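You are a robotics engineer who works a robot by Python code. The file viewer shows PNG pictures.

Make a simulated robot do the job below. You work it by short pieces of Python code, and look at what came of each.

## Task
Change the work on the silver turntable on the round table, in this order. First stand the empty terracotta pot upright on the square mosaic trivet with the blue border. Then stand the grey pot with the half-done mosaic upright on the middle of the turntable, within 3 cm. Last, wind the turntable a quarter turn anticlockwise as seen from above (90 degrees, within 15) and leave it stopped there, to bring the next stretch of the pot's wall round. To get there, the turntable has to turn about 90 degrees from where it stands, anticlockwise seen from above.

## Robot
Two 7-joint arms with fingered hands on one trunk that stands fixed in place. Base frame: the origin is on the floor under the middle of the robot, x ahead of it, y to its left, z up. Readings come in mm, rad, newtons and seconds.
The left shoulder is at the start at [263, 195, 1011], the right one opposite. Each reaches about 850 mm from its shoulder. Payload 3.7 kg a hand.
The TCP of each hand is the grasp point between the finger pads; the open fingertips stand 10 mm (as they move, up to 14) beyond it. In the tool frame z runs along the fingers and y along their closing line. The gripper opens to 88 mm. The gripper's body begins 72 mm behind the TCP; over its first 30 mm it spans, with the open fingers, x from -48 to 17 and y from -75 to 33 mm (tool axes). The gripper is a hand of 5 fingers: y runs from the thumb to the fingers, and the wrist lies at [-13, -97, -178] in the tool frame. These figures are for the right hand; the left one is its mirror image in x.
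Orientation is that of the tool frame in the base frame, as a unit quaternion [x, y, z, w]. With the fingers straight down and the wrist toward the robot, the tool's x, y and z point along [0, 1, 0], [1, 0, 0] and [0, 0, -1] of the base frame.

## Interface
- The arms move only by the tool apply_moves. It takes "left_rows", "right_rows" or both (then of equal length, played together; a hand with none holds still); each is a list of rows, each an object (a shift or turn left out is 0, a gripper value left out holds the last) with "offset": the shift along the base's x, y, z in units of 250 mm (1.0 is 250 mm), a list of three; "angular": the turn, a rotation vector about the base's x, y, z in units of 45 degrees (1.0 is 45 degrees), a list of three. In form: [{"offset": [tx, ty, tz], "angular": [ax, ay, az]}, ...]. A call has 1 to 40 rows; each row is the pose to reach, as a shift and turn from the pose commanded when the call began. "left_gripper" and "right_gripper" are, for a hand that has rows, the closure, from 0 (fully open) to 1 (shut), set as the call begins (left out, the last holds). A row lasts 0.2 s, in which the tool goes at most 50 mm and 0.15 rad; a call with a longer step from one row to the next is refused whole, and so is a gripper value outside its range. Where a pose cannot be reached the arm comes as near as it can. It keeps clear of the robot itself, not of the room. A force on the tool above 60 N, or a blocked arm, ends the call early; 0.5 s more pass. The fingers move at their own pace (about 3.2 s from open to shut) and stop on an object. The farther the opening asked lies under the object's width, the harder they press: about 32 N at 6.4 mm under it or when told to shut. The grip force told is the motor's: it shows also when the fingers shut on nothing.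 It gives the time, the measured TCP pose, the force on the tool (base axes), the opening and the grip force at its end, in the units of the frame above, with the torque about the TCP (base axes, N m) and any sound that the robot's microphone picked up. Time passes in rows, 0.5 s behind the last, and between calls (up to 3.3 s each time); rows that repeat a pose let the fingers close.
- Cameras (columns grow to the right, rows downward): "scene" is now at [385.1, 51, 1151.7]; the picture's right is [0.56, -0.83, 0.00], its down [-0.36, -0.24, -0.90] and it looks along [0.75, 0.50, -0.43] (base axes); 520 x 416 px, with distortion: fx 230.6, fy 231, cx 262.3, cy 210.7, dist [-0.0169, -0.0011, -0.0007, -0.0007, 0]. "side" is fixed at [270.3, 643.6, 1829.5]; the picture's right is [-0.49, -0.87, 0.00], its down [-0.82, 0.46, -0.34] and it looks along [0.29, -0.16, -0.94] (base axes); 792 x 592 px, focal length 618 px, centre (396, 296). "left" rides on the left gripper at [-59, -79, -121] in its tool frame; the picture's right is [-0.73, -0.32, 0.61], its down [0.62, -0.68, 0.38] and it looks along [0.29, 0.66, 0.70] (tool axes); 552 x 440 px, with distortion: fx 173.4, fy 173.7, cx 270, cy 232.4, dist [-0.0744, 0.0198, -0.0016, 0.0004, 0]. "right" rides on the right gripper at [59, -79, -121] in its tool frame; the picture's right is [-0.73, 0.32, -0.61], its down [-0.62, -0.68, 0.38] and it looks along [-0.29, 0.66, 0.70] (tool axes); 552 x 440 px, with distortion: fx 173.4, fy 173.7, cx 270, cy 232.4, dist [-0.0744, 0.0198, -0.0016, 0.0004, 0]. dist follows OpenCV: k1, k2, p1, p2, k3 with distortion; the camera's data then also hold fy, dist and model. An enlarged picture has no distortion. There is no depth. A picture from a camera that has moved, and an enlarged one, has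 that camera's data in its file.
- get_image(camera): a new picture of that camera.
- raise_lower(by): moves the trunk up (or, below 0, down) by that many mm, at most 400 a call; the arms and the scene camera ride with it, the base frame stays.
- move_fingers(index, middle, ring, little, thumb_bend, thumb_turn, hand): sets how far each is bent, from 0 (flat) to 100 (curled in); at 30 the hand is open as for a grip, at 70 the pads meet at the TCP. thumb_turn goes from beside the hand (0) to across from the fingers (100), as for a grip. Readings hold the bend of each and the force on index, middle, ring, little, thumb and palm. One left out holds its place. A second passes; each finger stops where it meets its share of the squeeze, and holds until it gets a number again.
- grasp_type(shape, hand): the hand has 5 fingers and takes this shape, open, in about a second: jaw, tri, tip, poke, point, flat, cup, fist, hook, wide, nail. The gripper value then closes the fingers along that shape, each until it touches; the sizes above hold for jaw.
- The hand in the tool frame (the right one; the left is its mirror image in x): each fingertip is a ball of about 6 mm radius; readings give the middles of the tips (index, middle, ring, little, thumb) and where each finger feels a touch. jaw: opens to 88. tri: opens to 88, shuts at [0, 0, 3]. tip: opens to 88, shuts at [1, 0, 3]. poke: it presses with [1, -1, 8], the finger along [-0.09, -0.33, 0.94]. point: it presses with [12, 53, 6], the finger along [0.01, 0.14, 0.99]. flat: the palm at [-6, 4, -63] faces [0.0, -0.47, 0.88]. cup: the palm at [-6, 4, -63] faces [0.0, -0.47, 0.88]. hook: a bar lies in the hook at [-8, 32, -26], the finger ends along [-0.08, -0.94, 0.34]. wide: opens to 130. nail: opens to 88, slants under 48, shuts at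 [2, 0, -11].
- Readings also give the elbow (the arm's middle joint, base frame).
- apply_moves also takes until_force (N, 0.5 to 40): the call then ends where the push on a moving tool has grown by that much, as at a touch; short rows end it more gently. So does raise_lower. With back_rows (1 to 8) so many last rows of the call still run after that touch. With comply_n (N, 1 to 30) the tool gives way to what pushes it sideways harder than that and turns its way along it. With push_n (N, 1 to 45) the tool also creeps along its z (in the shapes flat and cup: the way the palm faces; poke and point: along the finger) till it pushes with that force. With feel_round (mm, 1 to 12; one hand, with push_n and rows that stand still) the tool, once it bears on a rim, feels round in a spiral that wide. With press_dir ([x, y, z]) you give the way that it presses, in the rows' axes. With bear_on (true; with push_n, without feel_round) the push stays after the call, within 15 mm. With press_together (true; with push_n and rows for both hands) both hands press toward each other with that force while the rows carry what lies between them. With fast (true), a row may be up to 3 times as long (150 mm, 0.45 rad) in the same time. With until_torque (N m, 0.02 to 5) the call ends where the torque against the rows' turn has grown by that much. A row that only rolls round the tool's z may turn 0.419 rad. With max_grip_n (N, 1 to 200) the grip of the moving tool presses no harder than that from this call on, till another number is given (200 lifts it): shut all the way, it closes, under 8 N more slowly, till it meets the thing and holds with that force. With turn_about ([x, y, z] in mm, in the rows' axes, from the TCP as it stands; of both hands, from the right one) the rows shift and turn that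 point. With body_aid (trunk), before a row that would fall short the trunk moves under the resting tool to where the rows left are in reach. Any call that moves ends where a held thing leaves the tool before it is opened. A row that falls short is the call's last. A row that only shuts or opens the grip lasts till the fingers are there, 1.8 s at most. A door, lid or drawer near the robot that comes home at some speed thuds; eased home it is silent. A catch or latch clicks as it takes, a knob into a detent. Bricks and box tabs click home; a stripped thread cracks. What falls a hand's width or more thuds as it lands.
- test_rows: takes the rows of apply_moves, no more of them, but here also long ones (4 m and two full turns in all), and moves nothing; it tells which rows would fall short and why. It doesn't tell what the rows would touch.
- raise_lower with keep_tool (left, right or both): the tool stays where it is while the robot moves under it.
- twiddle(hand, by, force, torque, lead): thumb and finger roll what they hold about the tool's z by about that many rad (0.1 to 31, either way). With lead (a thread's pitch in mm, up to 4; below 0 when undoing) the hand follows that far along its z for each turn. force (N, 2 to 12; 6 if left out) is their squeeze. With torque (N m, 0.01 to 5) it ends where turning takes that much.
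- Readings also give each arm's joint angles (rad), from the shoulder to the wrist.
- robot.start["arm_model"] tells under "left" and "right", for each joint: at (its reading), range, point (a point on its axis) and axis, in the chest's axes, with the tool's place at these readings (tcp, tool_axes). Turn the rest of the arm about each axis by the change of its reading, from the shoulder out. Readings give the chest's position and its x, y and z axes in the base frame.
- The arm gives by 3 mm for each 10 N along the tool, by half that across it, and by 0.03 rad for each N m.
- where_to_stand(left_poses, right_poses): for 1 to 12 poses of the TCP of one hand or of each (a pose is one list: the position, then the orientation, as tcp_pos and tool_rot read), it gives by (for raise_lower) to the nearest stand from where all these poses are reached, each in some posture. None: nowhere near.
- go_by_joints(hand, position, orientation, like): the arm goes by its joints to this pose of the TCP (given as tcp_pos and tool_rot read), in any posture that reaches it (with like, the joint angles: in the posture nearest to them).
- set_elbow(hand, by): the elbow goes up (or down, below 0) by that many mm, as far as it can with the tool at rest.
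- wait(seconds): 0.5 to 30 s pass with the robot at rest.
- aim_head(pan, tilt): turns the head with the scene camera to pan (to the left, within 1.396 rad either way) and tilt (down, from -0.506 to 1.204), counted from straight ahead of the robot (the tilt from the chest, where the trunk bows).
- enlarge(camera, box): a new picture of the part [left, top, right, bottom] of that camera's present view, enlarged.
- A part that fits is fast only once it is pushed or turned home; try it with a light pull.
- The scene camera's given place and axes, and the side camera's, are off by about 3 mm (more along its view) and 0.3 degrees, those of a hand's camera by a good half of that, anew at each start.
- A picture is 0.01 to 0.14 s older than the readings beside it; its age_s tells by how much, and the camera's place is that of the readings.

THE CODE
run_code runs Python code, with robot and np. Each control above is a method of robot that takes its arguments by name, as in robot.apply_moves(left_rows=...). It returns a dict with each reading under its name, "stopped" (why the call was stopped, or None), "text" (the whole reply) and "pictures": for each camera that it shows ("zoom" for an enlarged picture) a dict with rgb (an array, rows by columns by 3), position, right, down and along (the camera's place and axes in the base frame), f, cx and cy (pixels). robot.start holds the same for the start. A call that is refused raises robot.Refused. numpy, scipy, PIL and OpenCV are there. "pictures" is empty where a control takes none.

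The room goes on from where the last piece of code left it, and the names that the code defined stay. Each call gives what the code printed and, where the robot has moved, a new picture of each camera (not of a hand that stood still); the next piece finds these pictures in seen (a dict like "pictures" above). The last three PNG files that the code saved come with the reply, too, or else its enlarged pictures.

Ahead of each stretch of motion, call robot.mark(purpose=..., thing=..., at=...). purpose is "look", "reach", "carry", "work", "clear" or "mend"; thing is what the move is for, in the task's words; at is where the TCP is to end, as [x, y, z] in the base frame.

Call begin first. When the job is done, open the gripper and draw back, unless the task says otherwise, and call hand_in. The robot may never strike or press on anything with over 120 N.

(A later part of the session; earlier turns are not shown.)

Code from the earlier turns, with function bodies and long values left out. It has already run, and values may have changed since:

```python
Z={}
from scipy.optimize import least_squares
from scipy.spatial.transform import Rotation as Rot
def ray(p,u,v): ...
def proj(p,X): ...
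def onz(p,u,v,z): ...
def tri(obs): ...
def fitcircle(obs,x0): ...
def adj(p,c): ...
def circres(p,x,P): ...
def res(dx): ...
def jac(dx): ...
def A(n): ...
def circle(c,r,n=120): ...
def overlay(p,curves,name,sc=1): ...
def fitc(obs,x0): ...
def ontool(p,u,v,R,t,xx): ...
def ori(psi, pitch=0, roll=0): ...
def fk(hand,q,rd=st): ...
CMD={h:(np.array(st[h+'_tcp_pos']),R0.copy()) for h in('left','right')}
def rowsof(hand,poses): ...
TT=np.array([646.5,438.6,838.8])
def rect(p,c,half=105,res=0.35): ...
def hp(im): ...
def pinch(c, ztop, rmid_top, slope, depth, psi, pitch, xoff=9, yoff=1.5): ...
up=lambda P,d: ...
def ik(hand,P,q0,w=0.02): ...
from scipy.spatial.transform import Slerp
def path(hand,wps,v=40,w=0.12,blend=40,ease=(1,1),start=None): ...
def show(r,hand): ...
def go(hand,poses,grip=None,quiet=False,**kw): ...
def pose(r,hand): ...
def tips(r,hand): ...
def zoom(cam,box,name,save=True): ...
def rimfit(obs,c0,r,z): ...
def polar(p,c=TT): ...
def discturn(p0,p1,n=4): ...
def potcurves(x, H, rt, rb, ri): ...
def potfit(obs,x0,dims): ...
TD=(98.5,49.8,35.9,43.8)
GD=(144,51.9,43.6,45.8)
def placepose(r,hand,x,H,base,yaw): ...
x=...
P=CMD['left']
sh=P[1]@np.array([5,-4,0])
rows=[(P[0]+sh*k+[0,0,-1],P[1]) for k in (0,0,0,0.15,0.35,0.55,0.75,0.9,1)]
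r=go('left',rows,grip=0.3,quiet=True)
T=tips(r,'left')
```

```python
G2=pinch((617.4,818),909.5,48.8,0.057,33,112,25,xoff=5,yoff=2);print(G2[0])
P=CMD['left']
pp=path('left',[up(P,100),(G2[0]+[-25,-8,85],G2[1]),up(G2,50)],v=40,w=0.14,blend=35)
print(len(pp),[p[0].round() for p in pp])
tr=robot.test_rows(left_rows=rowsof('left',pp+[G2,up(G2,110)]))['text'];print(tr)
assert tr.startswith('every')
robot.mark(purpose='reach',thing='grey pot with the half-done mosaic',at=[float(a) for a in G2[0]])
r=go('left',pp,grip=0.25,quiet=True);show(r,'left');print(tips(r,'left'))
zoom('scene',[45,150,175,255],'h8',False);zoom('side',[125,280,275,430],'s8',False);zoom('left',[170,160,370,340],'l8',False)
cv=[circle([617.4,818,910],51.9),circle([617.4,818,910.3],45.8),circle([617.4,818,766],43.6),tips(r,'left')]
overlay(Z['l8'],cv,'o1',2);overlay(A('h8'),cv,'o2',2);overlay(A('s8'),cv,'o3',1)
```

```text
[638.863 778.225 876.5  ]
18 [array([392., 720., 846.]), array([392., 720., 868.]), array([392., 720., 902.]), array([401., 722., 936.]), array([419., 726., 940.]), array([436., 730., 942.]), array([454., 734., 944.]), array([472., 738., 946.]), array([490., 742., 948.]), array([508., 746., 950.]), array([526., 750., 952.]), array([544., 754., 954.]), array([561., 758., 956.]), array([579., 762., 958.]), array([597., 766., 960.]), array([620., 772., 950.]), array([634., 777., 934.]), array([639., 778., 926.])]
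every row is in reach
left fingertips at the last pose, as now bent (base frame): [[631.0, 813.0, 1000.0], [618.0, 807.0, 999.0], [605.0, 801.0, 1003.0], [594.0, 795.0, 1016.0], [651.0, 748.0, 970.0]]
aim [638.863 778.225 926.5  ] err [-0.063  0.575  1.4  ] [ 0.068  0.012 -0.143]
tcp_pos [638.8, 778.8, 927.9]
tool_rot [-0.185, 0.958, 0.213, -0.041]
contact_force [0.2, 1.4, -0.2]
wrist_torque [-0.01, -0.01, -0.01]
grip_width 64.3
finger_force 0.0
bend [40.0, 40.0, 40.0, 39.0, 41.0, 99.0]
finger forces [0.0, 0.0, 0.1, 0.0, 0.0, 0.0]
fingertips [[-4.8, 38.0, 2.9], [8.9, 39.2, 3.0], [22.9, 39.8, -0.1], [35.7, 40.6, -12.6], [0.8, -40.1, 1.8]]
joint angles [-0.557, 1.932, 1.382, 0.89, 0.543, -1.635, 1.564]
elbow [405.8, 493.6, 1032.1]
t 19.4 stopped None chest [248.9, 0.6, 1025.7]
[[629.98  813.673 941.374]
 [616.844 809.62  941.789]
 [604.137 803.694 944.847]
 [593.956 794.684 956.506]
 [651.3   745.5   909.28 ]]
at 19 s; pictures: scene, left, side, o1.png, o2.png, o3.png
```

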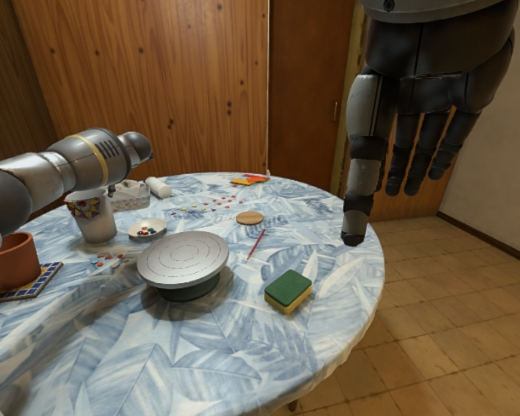

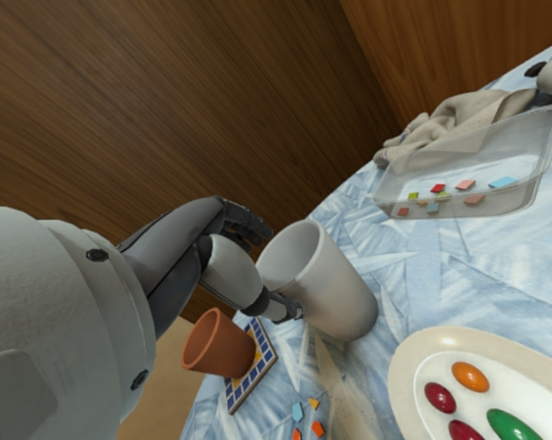

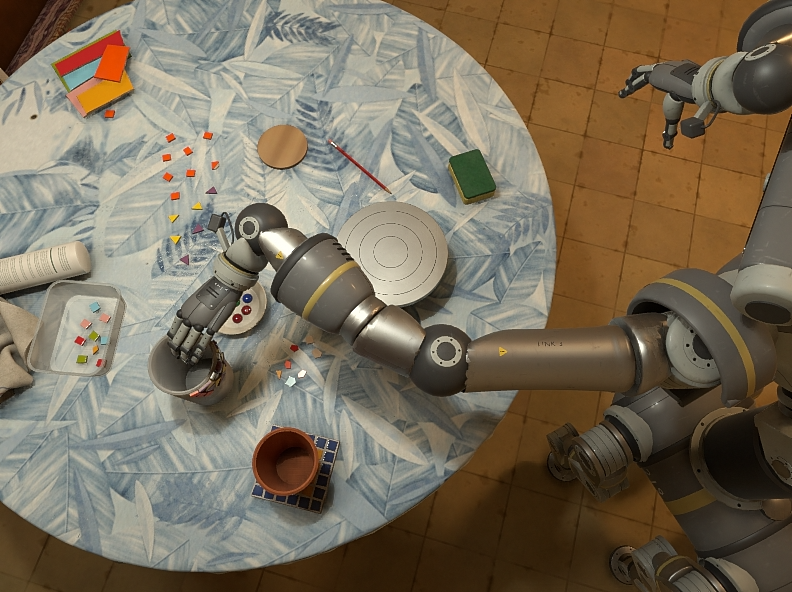

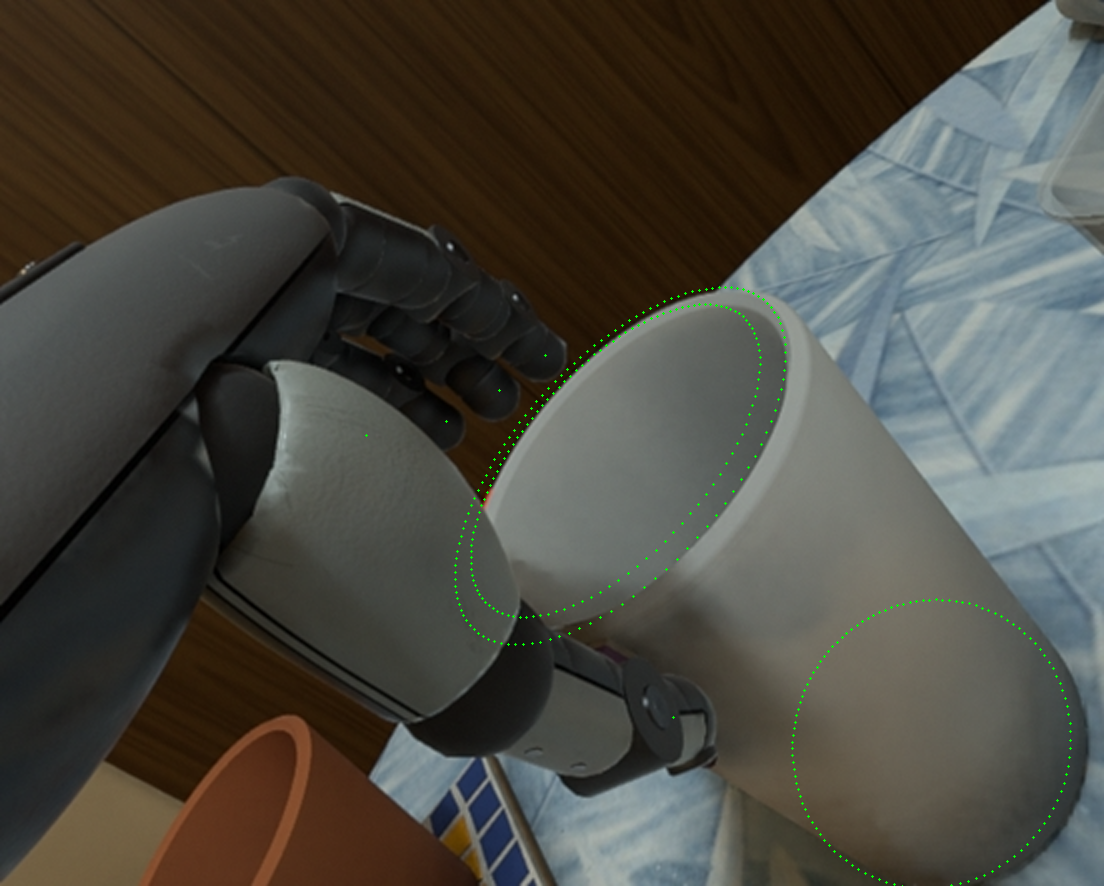

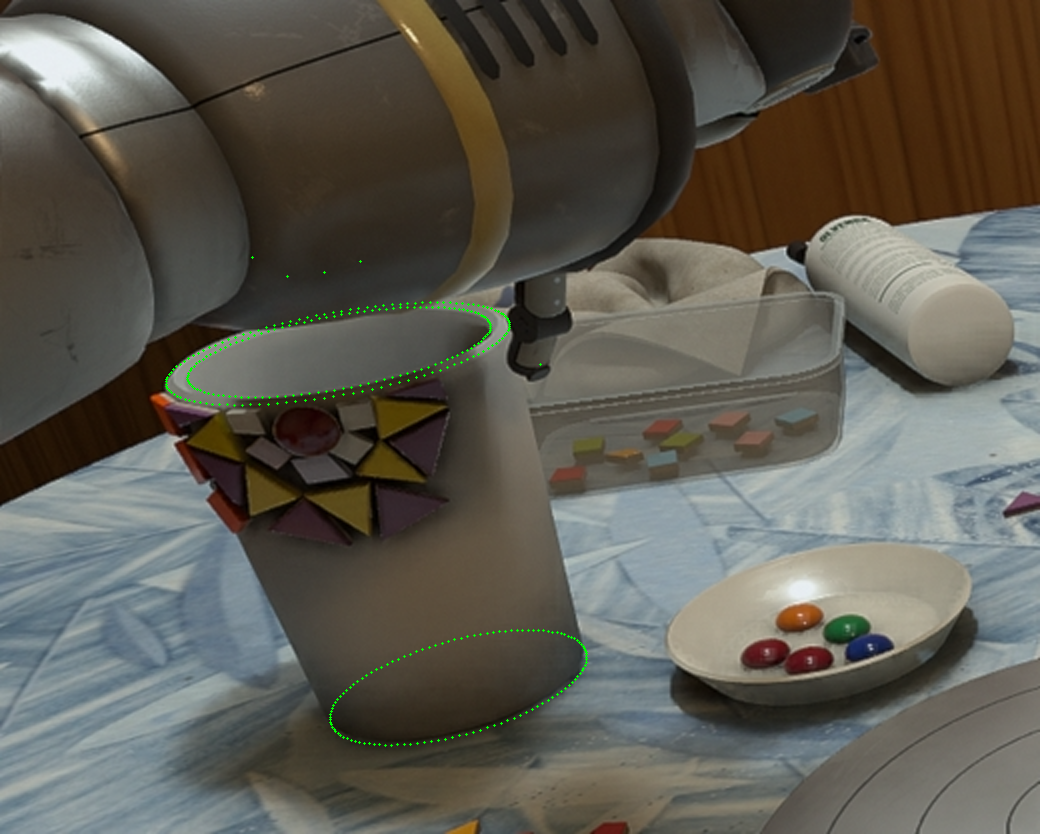

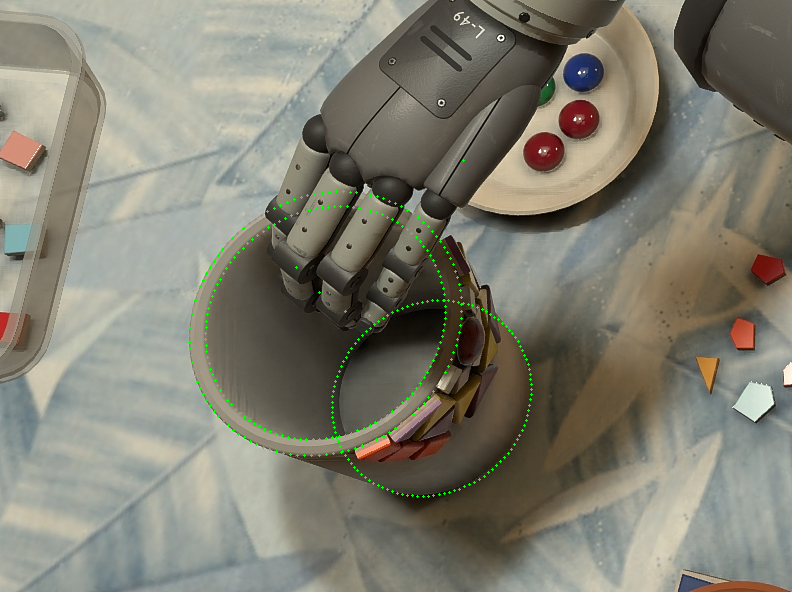

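```python
h2=lambda L:(np.array(L,float)+0.5)/2-0.5
ob=[(Z['l8'],'i',h2([[787,360],[725,306],[700,541],[760,460],[600,611],[775,325]])),(Z['l8'],'o',h2([[735,289],[640,324],[545,410],[795,315]])),(Z['l8'],'b',h2([[1088,745],[1062,825]]))]
def f(x):
    r=[]
    for p,k,P in ob:
        c={'i':[x[0],x[1],x[2]+0.4,45.8],'o':[x[0],x[1],x[2],51.9],'b':[x[0],x[1],x[2]-143.5,43.6]}[k]
        r+=circres(p,np.array(c),P)
    return np.array(r)
j=lambda x:np.stack([(f(x+np.eye(3)[i]*.05)-f(x))/.05 for i in range(3)],1)
s=least_squares(f,np.array([620,820,908.]),jac=j);print(s.x,s.fun)
t,R=pose(r,'left');print(R.T@(Z['l8']['position']-t))
print(onz(A('s8'),*proj(A('s8'),[617.4,818,910])[0],s.x[2]),onz(A('h8'),*proj(A('h8'),[617.4,818,910])[0],s.x[2]))
```

```text
[620.668 819.355 905.424] [-0.475 -0.187 -0.686 -0.526 -0.713 -0.632 -0.327 -0.778 -0.915  0.743
  0.463  0.312]
[ -57.745  -79.353 -120.231]
[619.084 818.82  905.424] [621.915 832.771 905.424]
at 19 s; pictures: none, as the robot has not moved
```

```python
GC=np.array([620,819.]);G2=pinch(GC,906.5,48.8,0.057,33,112,25,xoff=5,yoff=2);print(G2[0])
robot.mark(purpose='reach',thing='grey pot with the half-done mosaic',at=[float(a) for a in G2[0]])
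r=go('left',path('left',[G2],v=25),quiet=True);show(r,'left')
T=tips(r,'left');print(T,np.hypot(*(T[:,:2]-GC).T))
zoom('scene',[45,150,175,255],'h9');zoom('side',[125,280,275,430],'s9');zoom('left',[170,160,370,340],'l9')
```

```text
[641.463 779.225 873.5  ]
aim [641.463 779.225 873.5  ] err [0.237 0.175 0.9  ] [ 0.06  -0.079 -0.299]
tcp_pos [641.7, 779.4, 874.4]
tool_rot [-0.184, 0.959, 0.213, -0.04]
contact_force [-0.1, 0.0, -0.1]
wrist_torque [-0.02, 0.04, -0.01]
grip_width 64.3
finger_force 0.2
bend [40.0, 40.0, 40.0, 39.0, 41.0, 99.0]
finger forces [0.1, 0.0, 0.0, 0.0, 0.0, 0.0]
fingertips [[-4.8, 38.0, 2.9], [8.9, 39.2, 3.0], [22.9, 39.8, -0.1], [35.7, 40.6, -12.6], [0.8, -40.1, 1.8]]
joint angles [-0.663, 1.937, 1.349, 0.881, 0.602, -1.571, 1.67]
elbow [407.3, 495.2, 1014.8]
t 20.8 stopped None chest [248.8, 0.6, 1025.8]
[[632.954 814.298 887.856]
 [619.806 810.282 888.25 ]
 [607.078 804.39  891.29 ]
 [596.854 795.41  902.933]
 [654.139 746.063 855.804]] [13.78   8.72  19.505 33.049 80.531]
at 21 s; pictures: scene, left, side, h9.png, s9.png, l9.png
```

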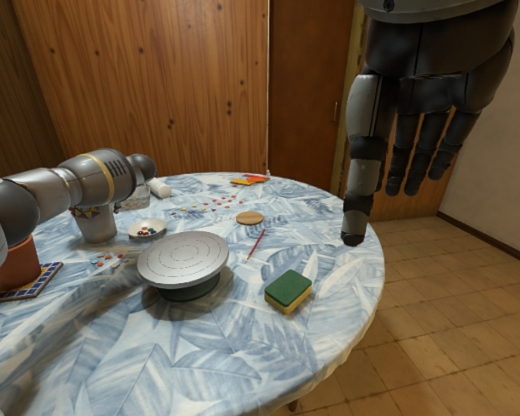

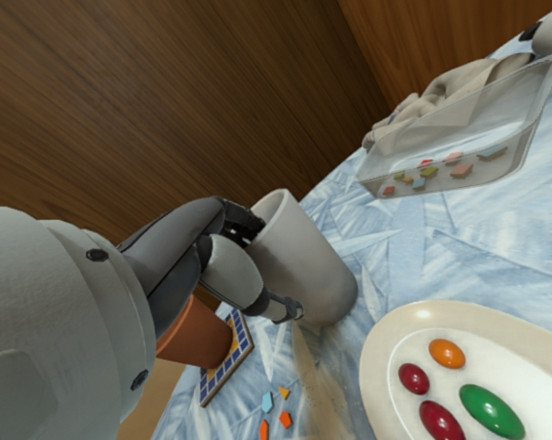

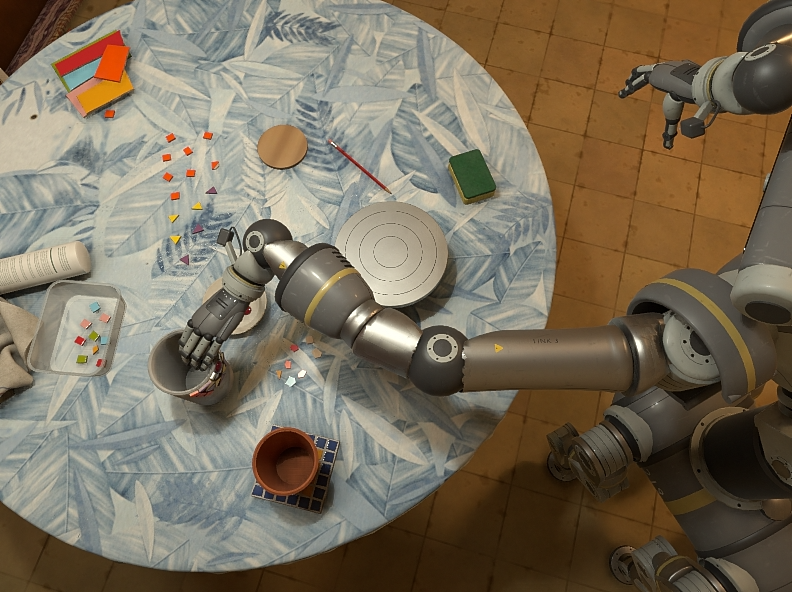

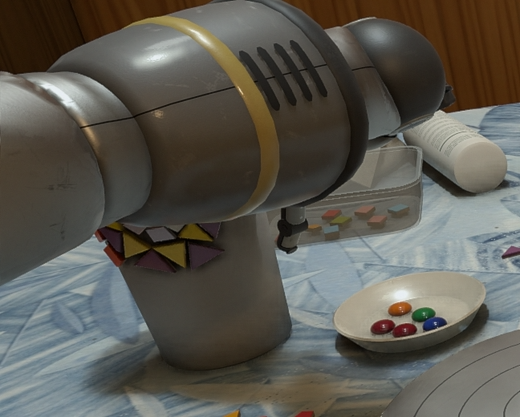

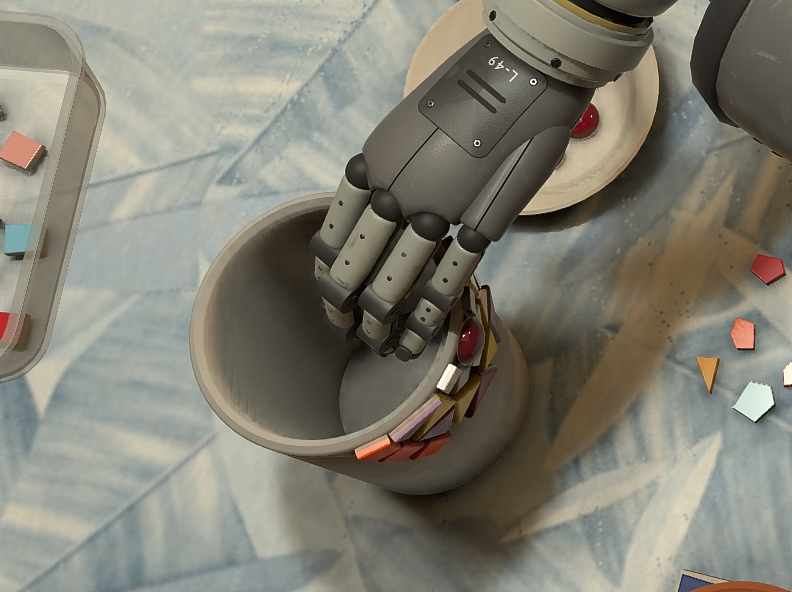

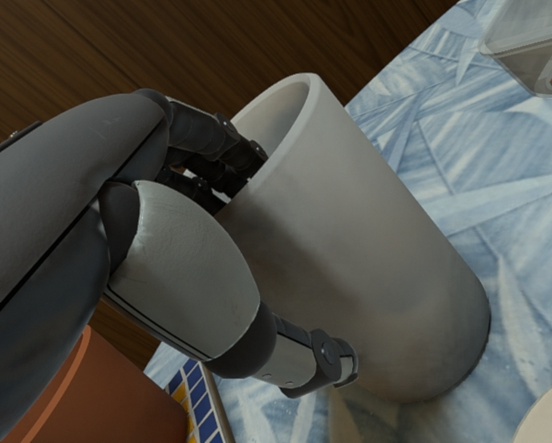

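```python
r=robot.move_fingers(index=71,middle=70,thumb_bend=75,thumb_turn=100,hand='left');show(r,'left');print(r.get('left_mean force'))
zoom('scene',[45,150,175,255],'h10');zoom('side',[125,280,275,430],'s10');zoom('left',[170,160,370,340],'l10')
```

```text
tcp_pos [642.2, 779.1, 874.4]
tool_rot [-0.184, 0.96, 0.209, -0.039]
contact_force [1.8, 0.0, 1.8]
wrist_torque [-0.25, -0.15, -0.02]
grip_width 0.0
finger_force 17.9
bend [63.0, 64.0, 40.0, 39.0, 74.0, 100.0]
finger forces [11.4, 6.6, 0.0, 0.0, 17.6, 0.1]
fingertips [[-4.6, 11.9, 4.3], [9.4, 10.6, 4.4], [22.9, 39.8, -0.1], [35.7, 40.6, -12.6], [-1.9, -2.1, 0.7]]
joint angles [-0.661, 1.937, 1.353, 0.88, 0.607, -1.569, 1.667]
elbow [407.3, 495.2, 1014.8]
left_touch [[-8.1, 17.5, -23.9], [11.6, 8.1, 4.5], None, None, [-0.4, 1.5, 1.6]]
t 22.1 stopped None chest [248.8, 0.6, 1025.8]
[0.34, -0.27, 0.13]
at 22 s; pictures: scene, left, side, h10.png, s10.png, l10.png
```

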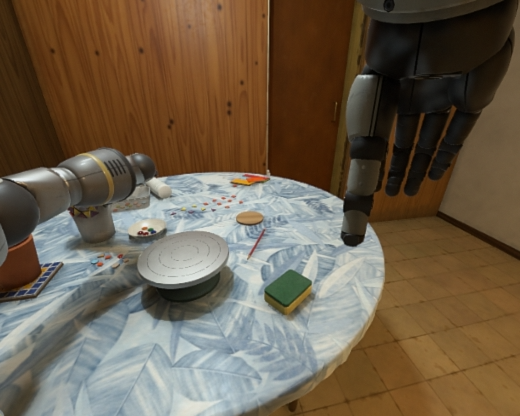

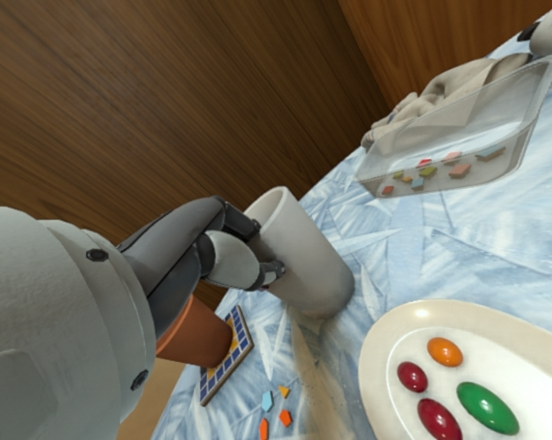

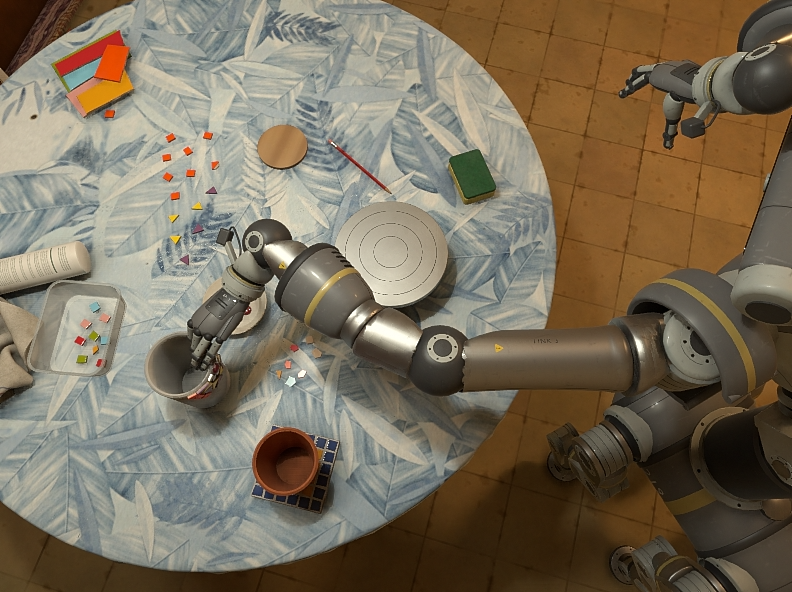

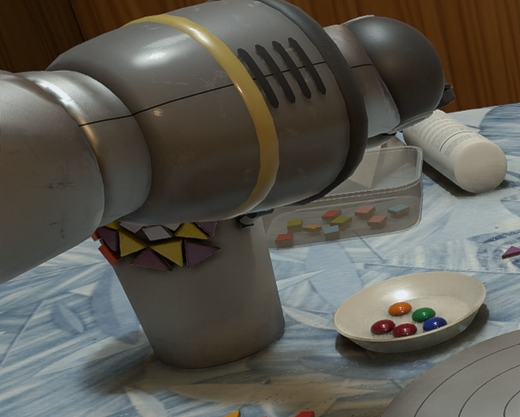

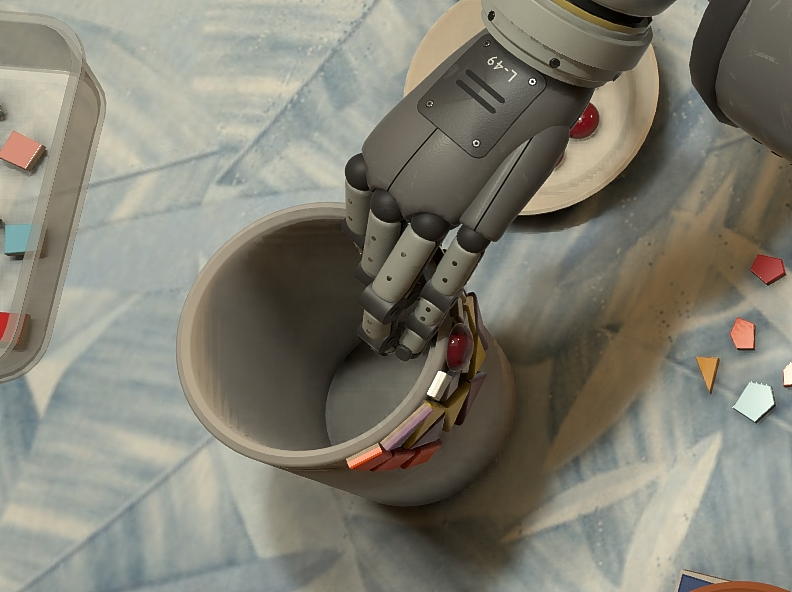

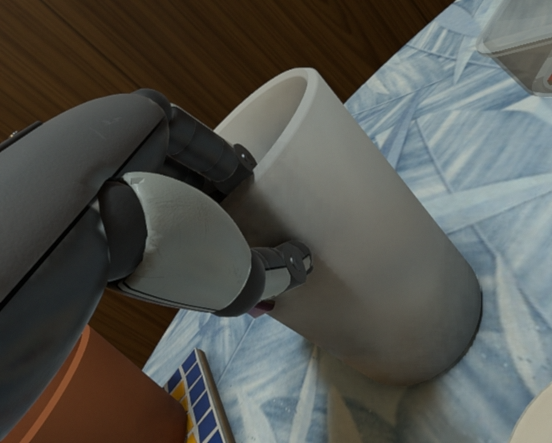

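```python
robot.mark(purpose='carry',thing='grey pot with the half-done mosaic',at=[648.,387.,950.])
r=go('left',path('left',[up(G2,28)],v=10,ease=(1,0)),quiet=True);show(r,'left')
zoom('scene',[45,150,175,255],'h11');zoom('side',[125,280,275,430],'s11');zoom('left',[170,160,370,340],'l11')
```

```text
aim [641.463 779.225 901.5  ] err [0.937 1.075 0.3  ] [-0.475 -0.385 -0.455]
tcp_pos [642.4, 780.3, 901.8]
tool_rot [-0.183, 0.96, 0.208, -0.038]
contact_force [-0.5, -1.0, -4.8]
wrist_torque [-0.23, -0.13, 0.03]
grip_width 0.7
finger_force 17.1
bend [64.0, 64.0, 40.0, 39.0, 72.0, 100.0]
finger forces [10.3, 6.1, 0.1, 0.3, 17.5, 0.1]
fingertips [[-5.2, 9.2, 3.7], [10.8, 10.1, 4.8], [22.9, 39.8, -0.1], [35.7, 40.6, -12.6], [0.9, -3.7, 1.3]]
joint angles [-0.661, 1.941, 1.445, 0.871, 0.546, -1.606, 1.599]
elbow [409.8, 495.2, 1023.2]
left_touch [[-7.5, 17.1, -23.0], [11.8, 6.6, 4.2], None, [38.4, 35.2, -16.6], [1.0, 0.0, 2.3]]
t 23.6 stopped None chest [249.2, 0.1, 1027.4]
at 24 s; pictures: scene, left, side, h11.png, s11.png, l11.png
```

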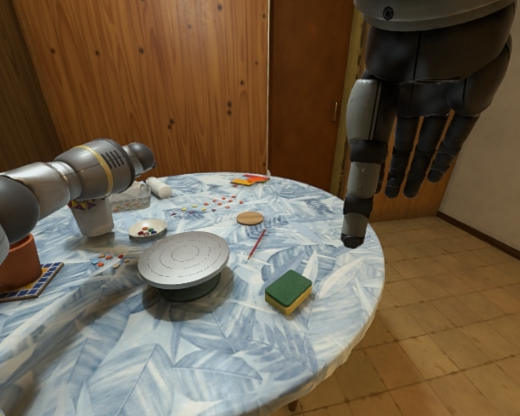

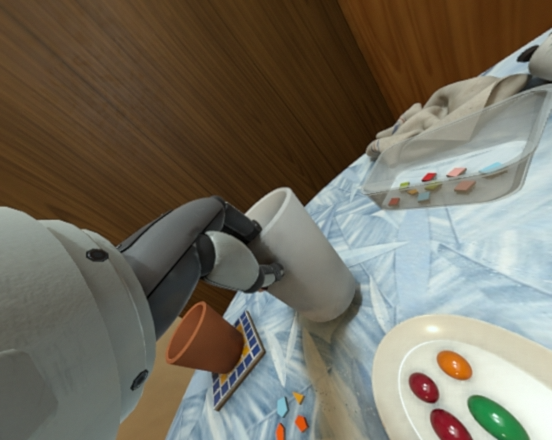

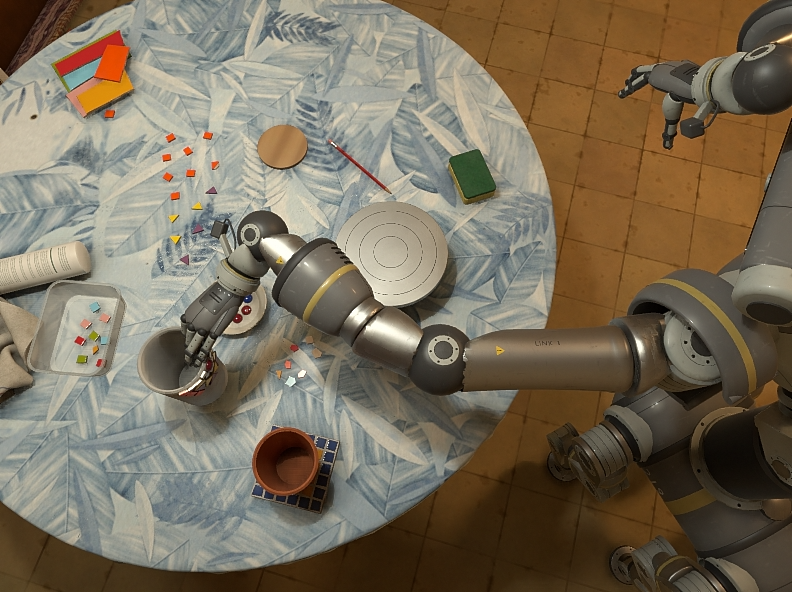

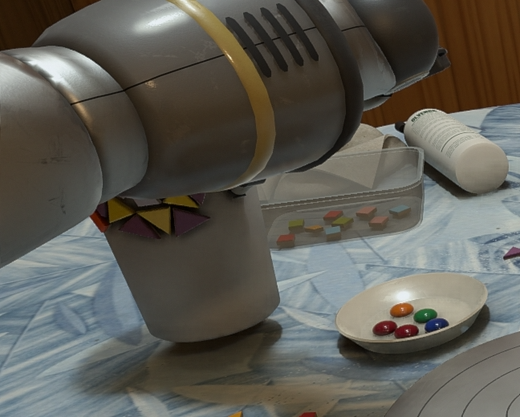

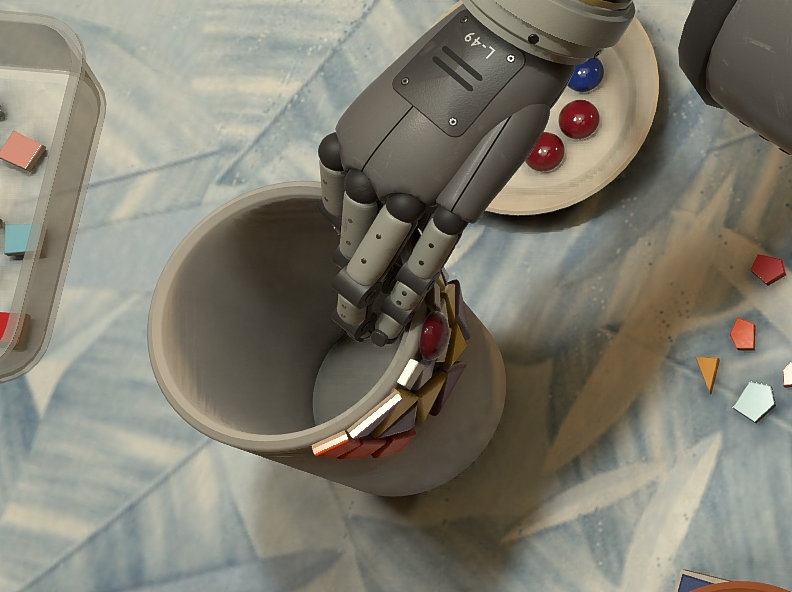

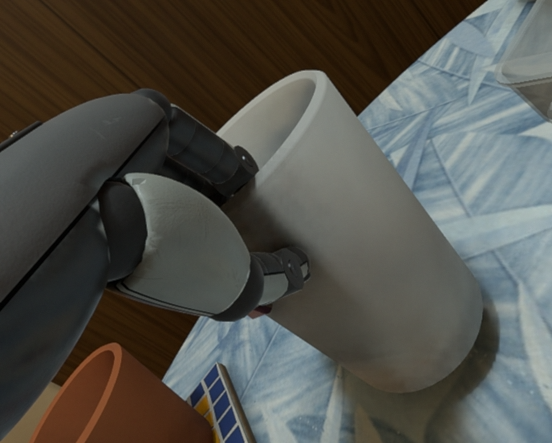

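```python
x=potfit([(A('s11'),'o',[[147,320],[290,181],[265,451],[190,226],[185,417]]),(A('s11'),'i',[[165,320],[290,197],[265,434]]),
 (A('h11'),'b',[[190,342],[240,332],[280,300]]),(A('s11'),'b',[[506,385],[400,496],[470,463]]),
 (Z['l11'],'b',[[483,305],[405,392],[460,365]]),(Z['l11'],'i',[[315,88],[265,164]]),(Z['l11'],'o',[[308,70],[260,94]])],[622,830,932,-2,0],GD)
D2=placepose(r,'left',x,144,TT+[0,0,-0.5],-27);print(D2)
P=CMD['left']
Sl=Slerp([0,1],Rot.from_matrix([P[1],D2[1]]))
w1=(np.array([P[0][0],P[0][1]-35,D2[0][2]+15]),Sl(0.12).as_matrix())
w2=(np.array([P[0][0],P[0][1]-150,D2[0][2]+38]),Sl(0.42).as_matrix())
pp=path('left',[w1,w2,(D2[0]+[0,25,38],D2[1]),up(D2,18)],v=26,blend=30)
print(len(pp),[p[0].round() for p in pp]);print(robot.test_rows(left_rows=rowsof('left',pp+[D2,up(D2,70)]))['text'])
q=np.array(r['left_joint angles'])
for P_ in pp[::3]+[D2,up(D2,70)]:
    q,e=ik('left',P_,q);J=fk('left',q)[2];print(P_[0].round(),q,round(e,3),J[3].round(),J[4].round(),J[5].round())
```

```text
rim,tilt [620.837 826.694 930.373  -0.861   1.4  ] base [617.319 824.53  786.432] lowest 785.2 res [ 0.5  0.2 -1.  -0.6  1.   1.5  0.7 -0.9  4.1  4.1  0.9 -0.5 -0.4  0.1
 -1.8  0.2 -1.3 -2.4 -0.1 -0.5 -1. ]
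(array([645.47 , 387.539, 953.568]), array([[-0.995,  0.073,  0.068],
       [ 0.095,  0.906,  0.413],
       [-0.031,  0.418, -0.908]]))
20 [array([641., 777., 907.]), array([641., 770., 919.]), array([641., 760., 939.]), array([641., 745., 959.]), array([641., 724., 972.]), array([641., 699., 978.]), array([641., 675., 982.]), array([641., 650., 987.]), array([642., 625., 990.]), array([642., 600., 992.]), array([642., 575., 992.]), array([643., 550., 992.]), array([643., 525., 992.]), array([644., 500., 992.]), array([644., 475., 992.]), array([645., 450., 992.]), array([645., 425., 990.]), array([645., 404., 983.]), array([645., 392., 975.]), array([645., 388., 972.])]
every row is in reach
left fingertips at the last pose, as now bent (base frame): [[652.0, 398.0, 1025.0], [636.0, 400.0, 1023.0], [626.0, 426.0, 1040.0], [612.0, 423.0, 1051.0], [645.0, 385.0, 1022.0]]
[641. 777. 907.] [-0.642  1.935  1.446  0.888  0.533 -1.626  1.591] 0.0 [ 408.  495. 1023.] [ 492.  554. 1025.] [ 690.  621. 1027.]
[641. 745. 959.] [-0.524  1.875  1.475  1.091  0.478 -1.767  1.519] 0.0 [ 388.  503. 1037.] [ 478.  550. 1051.] [ 682.  587. 1080.]
[641. 675. 982.] [-0.474  1.805  1.503  1.428  0.484 -1.956  1.542] 0.0 [ 365.  511. 1038.] [ 463.  532. 1059.] [ 667.  514. 1103.]
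[642. 600. 992.] [ 0.123  1.857  0.81   1.691  0.744 -2.007  1.758] 0.001 [ 352.  508. 1086.] [ 454.  504. 1099.] [ 651.  438. 1112.]
[643. 525. 992.] [ 0.321  1.992  0.56   1.897  0.962 -2.007  1.973] 0.0 [ 357.  492. 1131.] [ 456.  467. 1132.] [ 636.  363. 1112.]
[645. 450. 992.] [ 0.322  2.131  0.568  2.048  1.132 -2.007  2.151] 0.0 [ 376.  468. 1166.] [ 468.  423. 1157.] [ 621.  289. 1112.]
[645. 392. 975.] [ 0.237  2.252  0.634  2.129  1.252 -2.007  2.329] 0.0 [ 405.  442. 1184.] [ 488.  384. 1164.] [ 614.  232. 1096.]
[645. 388. 954.] [ 0.186  2.261  0.629  2.148  1.245 -1.993  2.393] 0.0 [ 415.  440. 1178.] [ 495.  381. 1152.] [ 614.  228. 1074.]
[ 645.  388. 1024.] [ 0.353  2.306  0.625  2.076  1.329 -2.007  2.235] 0.0 [ 390.  430. 1211.] [ 476.  374. 1200.] [ 614.  228. 1144.]
at 24 s; pictures: scene, side
```

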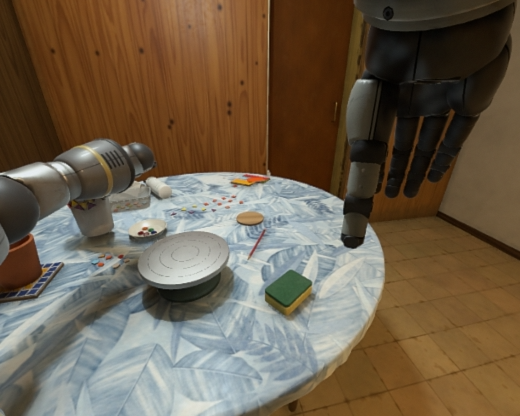

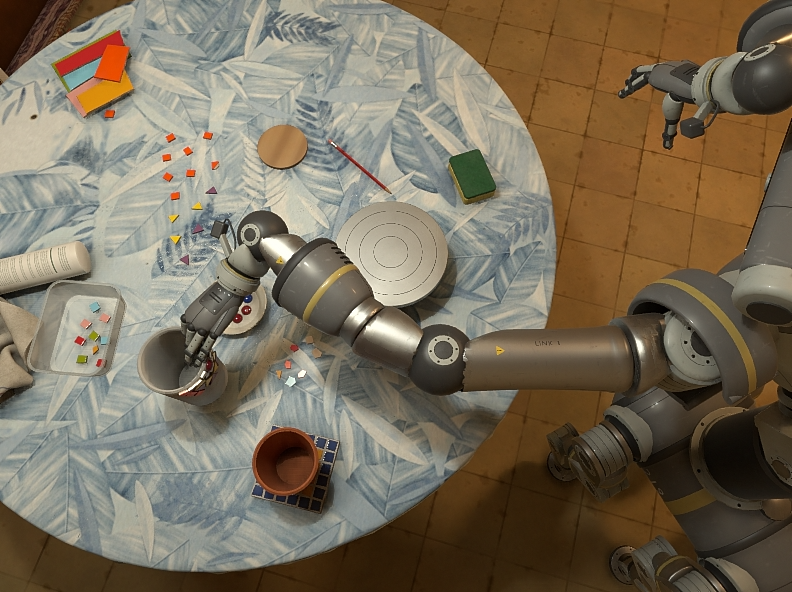

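```python
robot.mark(purpose='carry',thing='grey pot with the half-done mosaic',at=[float(a) for a in D2[0]])
r=go('left',pp,quiet=True);show(r,'left')
zoom('scene',[110,150,260,310],'h12');zoom('side',[320,170,470,320],'s12');zoom('left',[190,170,410,370],'l12')
```

```text
aim [645.47  387.539 971.568] err [-0.57   0.261  0.632] [-0.109 -0.053  0.004]
tcp_pos [644.9, 387.8, 972.2]
tool_rot [0.043, 0.976, 0.212, 0.026]
contact_force [0.4, -0.1, -5.1]
wrist_torque [-0.28, 0.01, -0.01]
grip_width 0.7
finger_force 17.1
bend [64.0, 64.0, 40.0, 39.0, 72.0, 100.0]
finger forces [10.3, 6.2, 0.0, 0.4, 17.4, 0.0]
fingertips [[-5.2, 9.2, 3.7], [10.8, 10.1, 4.8], [22.9, 39.8, -0.1], [35.7, 40.6, -12.6], [0.9, -3.7, 1.3]]
joint angles [0.335, 2.389, 0.461, 2.136, 1.354, -1.85, 2.398]
elbow [403.7, 414.7, 1223.6]
left_touch [[-6.9, 15.9, -22.1], [12.4, 6.8, 4.1], None, [39.2, 35.0, -15.5], [0.9, -0.2, 3.1]]
t 28.0 stopped None chest [248.6, 0.1, 1027.4]
at 28 s; pictures: scene, left, side, h12.png, s12.png, l12.png
```

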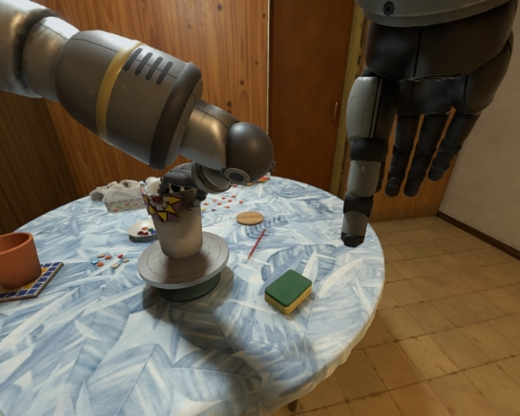

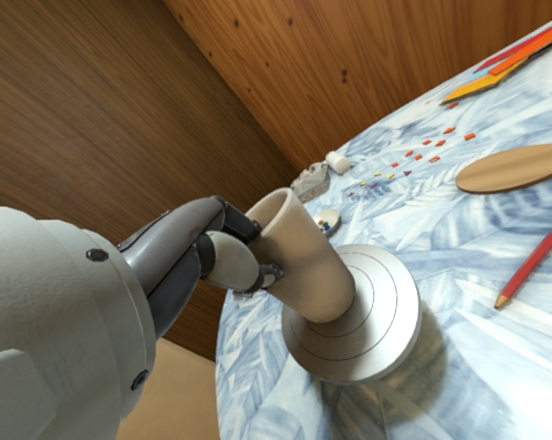

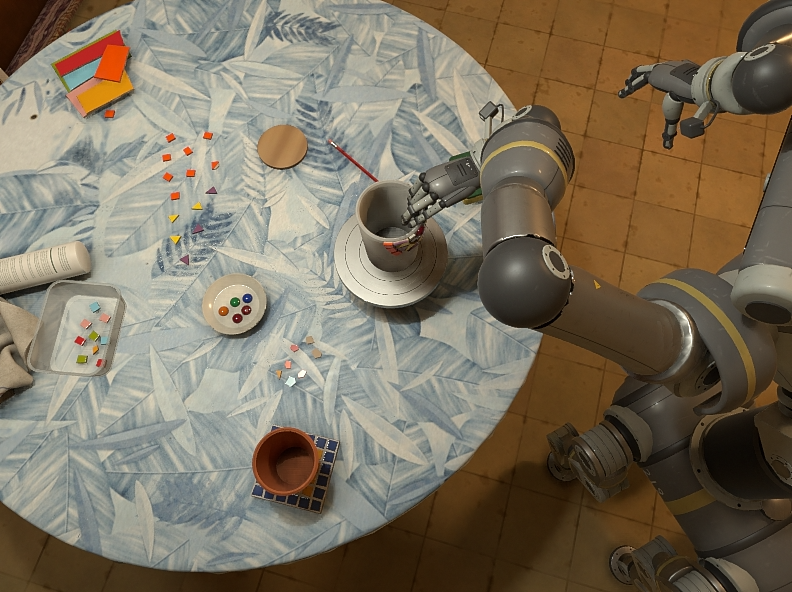

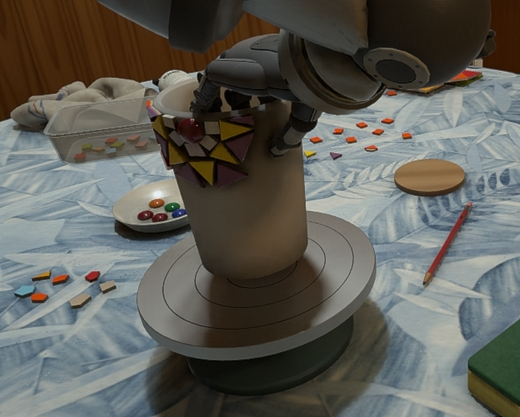

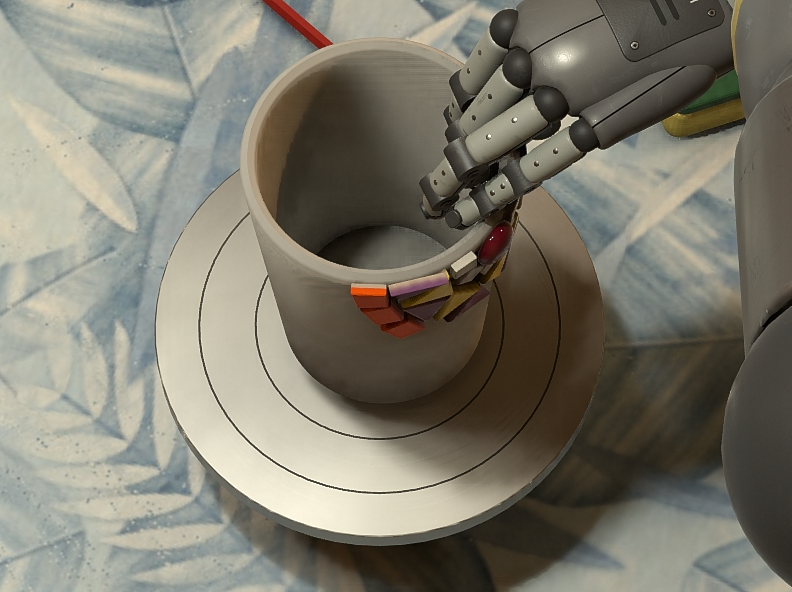

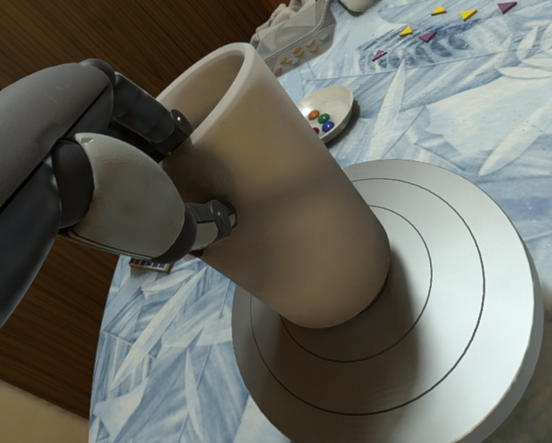

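```python
x=potfit([(A('s12'),'o',[[240,163],[380,38],[335,277],[281,73],[280,247]]),(A('s12'),'i',[[256,163],[380,52],[380,269]]),
 (A('h12'),'b',[[248,281],[285,269],[307,243],[212,273]]),(A('s12'),'b',[[385,404],[330,390],[445,387]]),(A('h12'),'o',[[152,103]]),
 (Z['l12'],'b',[[390,255],[318,328],[368,304]]),(Z['l12'],'i',[[245,60]]),(Z['l12'],'o',[[238,43],[195,64]])],[647,438,1000,0,0],GD)
overlay(A('h12'),list(potcurves(x,*GD).values())+[circle(TT,98.8)],'o1',2);overlay(Z['l12'],list(potcurves(x,*GD).values())+[circle(TT,98.8)],'o2',2)
```

```text
rim,tilt [ 644.917  439.721 1000.794   -0.505    0.017] base [644.875 438.452 856.799] lowest 856.4 res [ 0.1  0.4  0.3  0.2  0.3  0.1  0.6 -0.4  0.4  1.7  1.8  1.6 -0.2  0.3
 -1.4 -1.6 -2.6 -0.  -1.4 -5.1 -0.7 -0.3]
at 28 s; pictures: o1.png, o2.png
```

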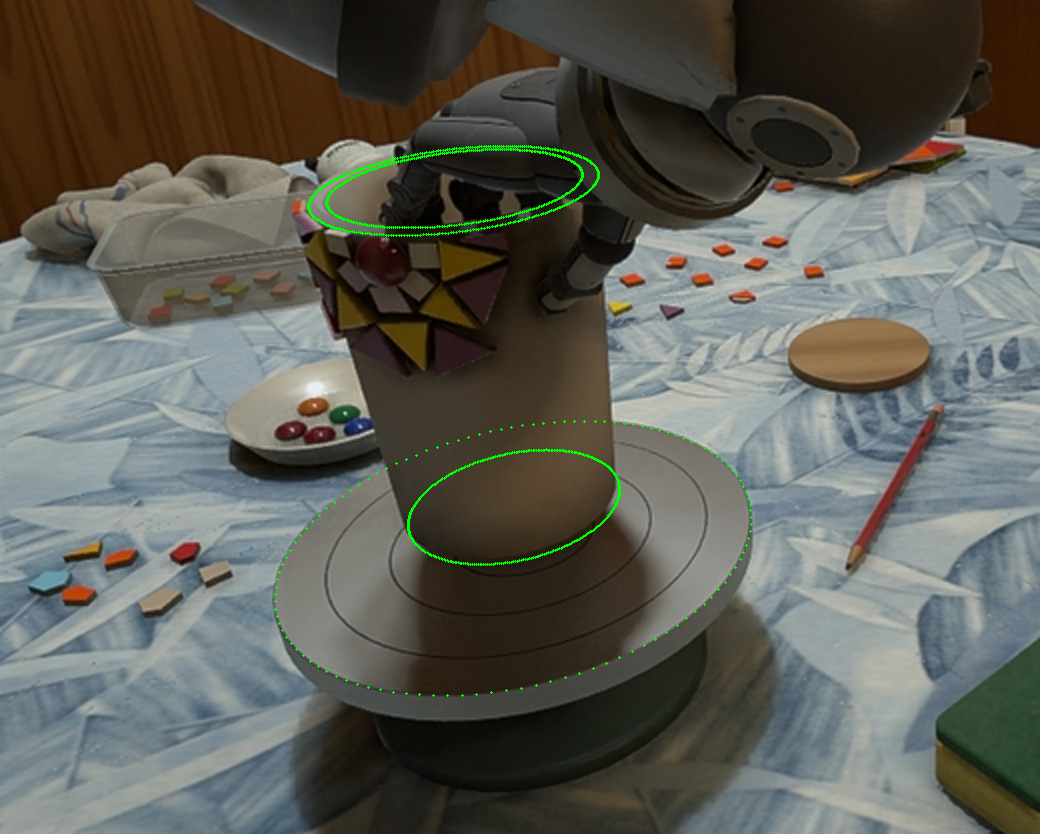

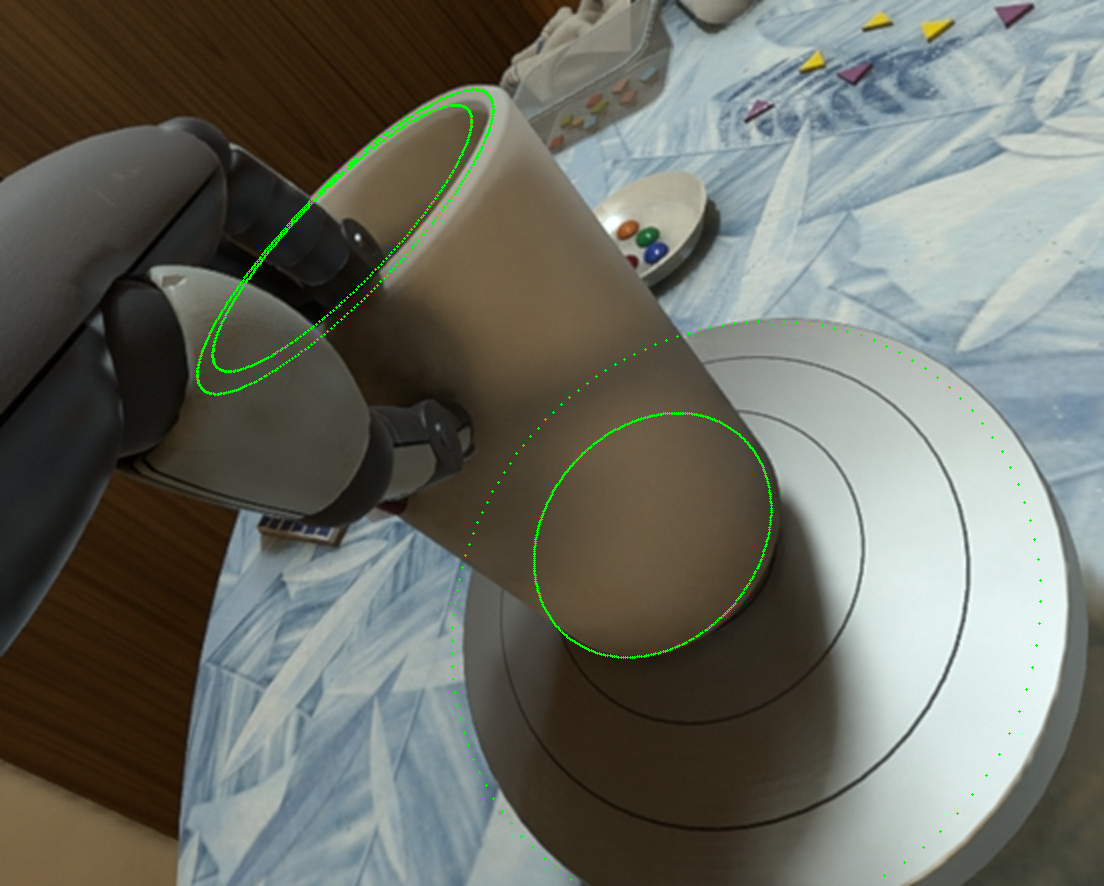

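```python
P=CMD['left']
rows=[(P[0]+[2.5*k,-1*k,-d],P[1]) for d,k in ((5,.5),(10,1),(14,1),(17,1),(19,1),(21,1),(23,1),(25,1),(27,1))]
r=go('left',rows,quiet=True,until_force=6);show(r,'left')
print(tips(r,'left'))
zoom('scene',[110,150,260,310],'h13')
```

```text
aim [647.97  386.539 944.568] err [0.13  0.561 8.432] [-0.112 -0.078  0.116]
tcp_pos [648.1, 387.1, 953.0]
tool_rot [0.042, 0.976, 0.212, 0.026]
contact_force [-0.3, -0.7, -1.4]
wrist_torque [-0.21, -0.05, 0.03]
grip_width 0.7
finger_force 17.4
bend [64.0, 64.0, 40.0, 39.0, 72.0, 100.0]
finger forces [10.0, 6.3, 0.0, 0.3, 17.6, 0.0]
fingertips [[-5.2, 9.2, 3.7], [10.8, 10.1, 4.8], [22.9, 39.8, -0.1], [35.7, 40.6, -12.6], [0.9, -3.7, 1.3]]
joint angles [0.283, 2.396, 0.456, 2.138, 1.335, -1.833, 2.445]
elbow [412.7, 412.3, 1215.8]
left_touch [[-6.9, 15.6, -22.3], [12.2, 7.6, 3.8], None, [38.9, 35.0, -17.7], [0.6, 0.4, 2.9]]
t 30.2 stopped stopped in row 8 (left hand): the force on the tool changed by as much as was asked; the commanded pose now lies on the row's line, as far along as the tool got chest [248.5, 0.0, 1027.4]
[[654.181 396.48  953.636]
 [638.399 399.237 952.484]
 [628.129 425.271 968.894]
 [614.591 422.041 980.165]
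 [647.031 384.365 950.25 ]]
at 30 s; pictures: scene, left, side, h13.png
```

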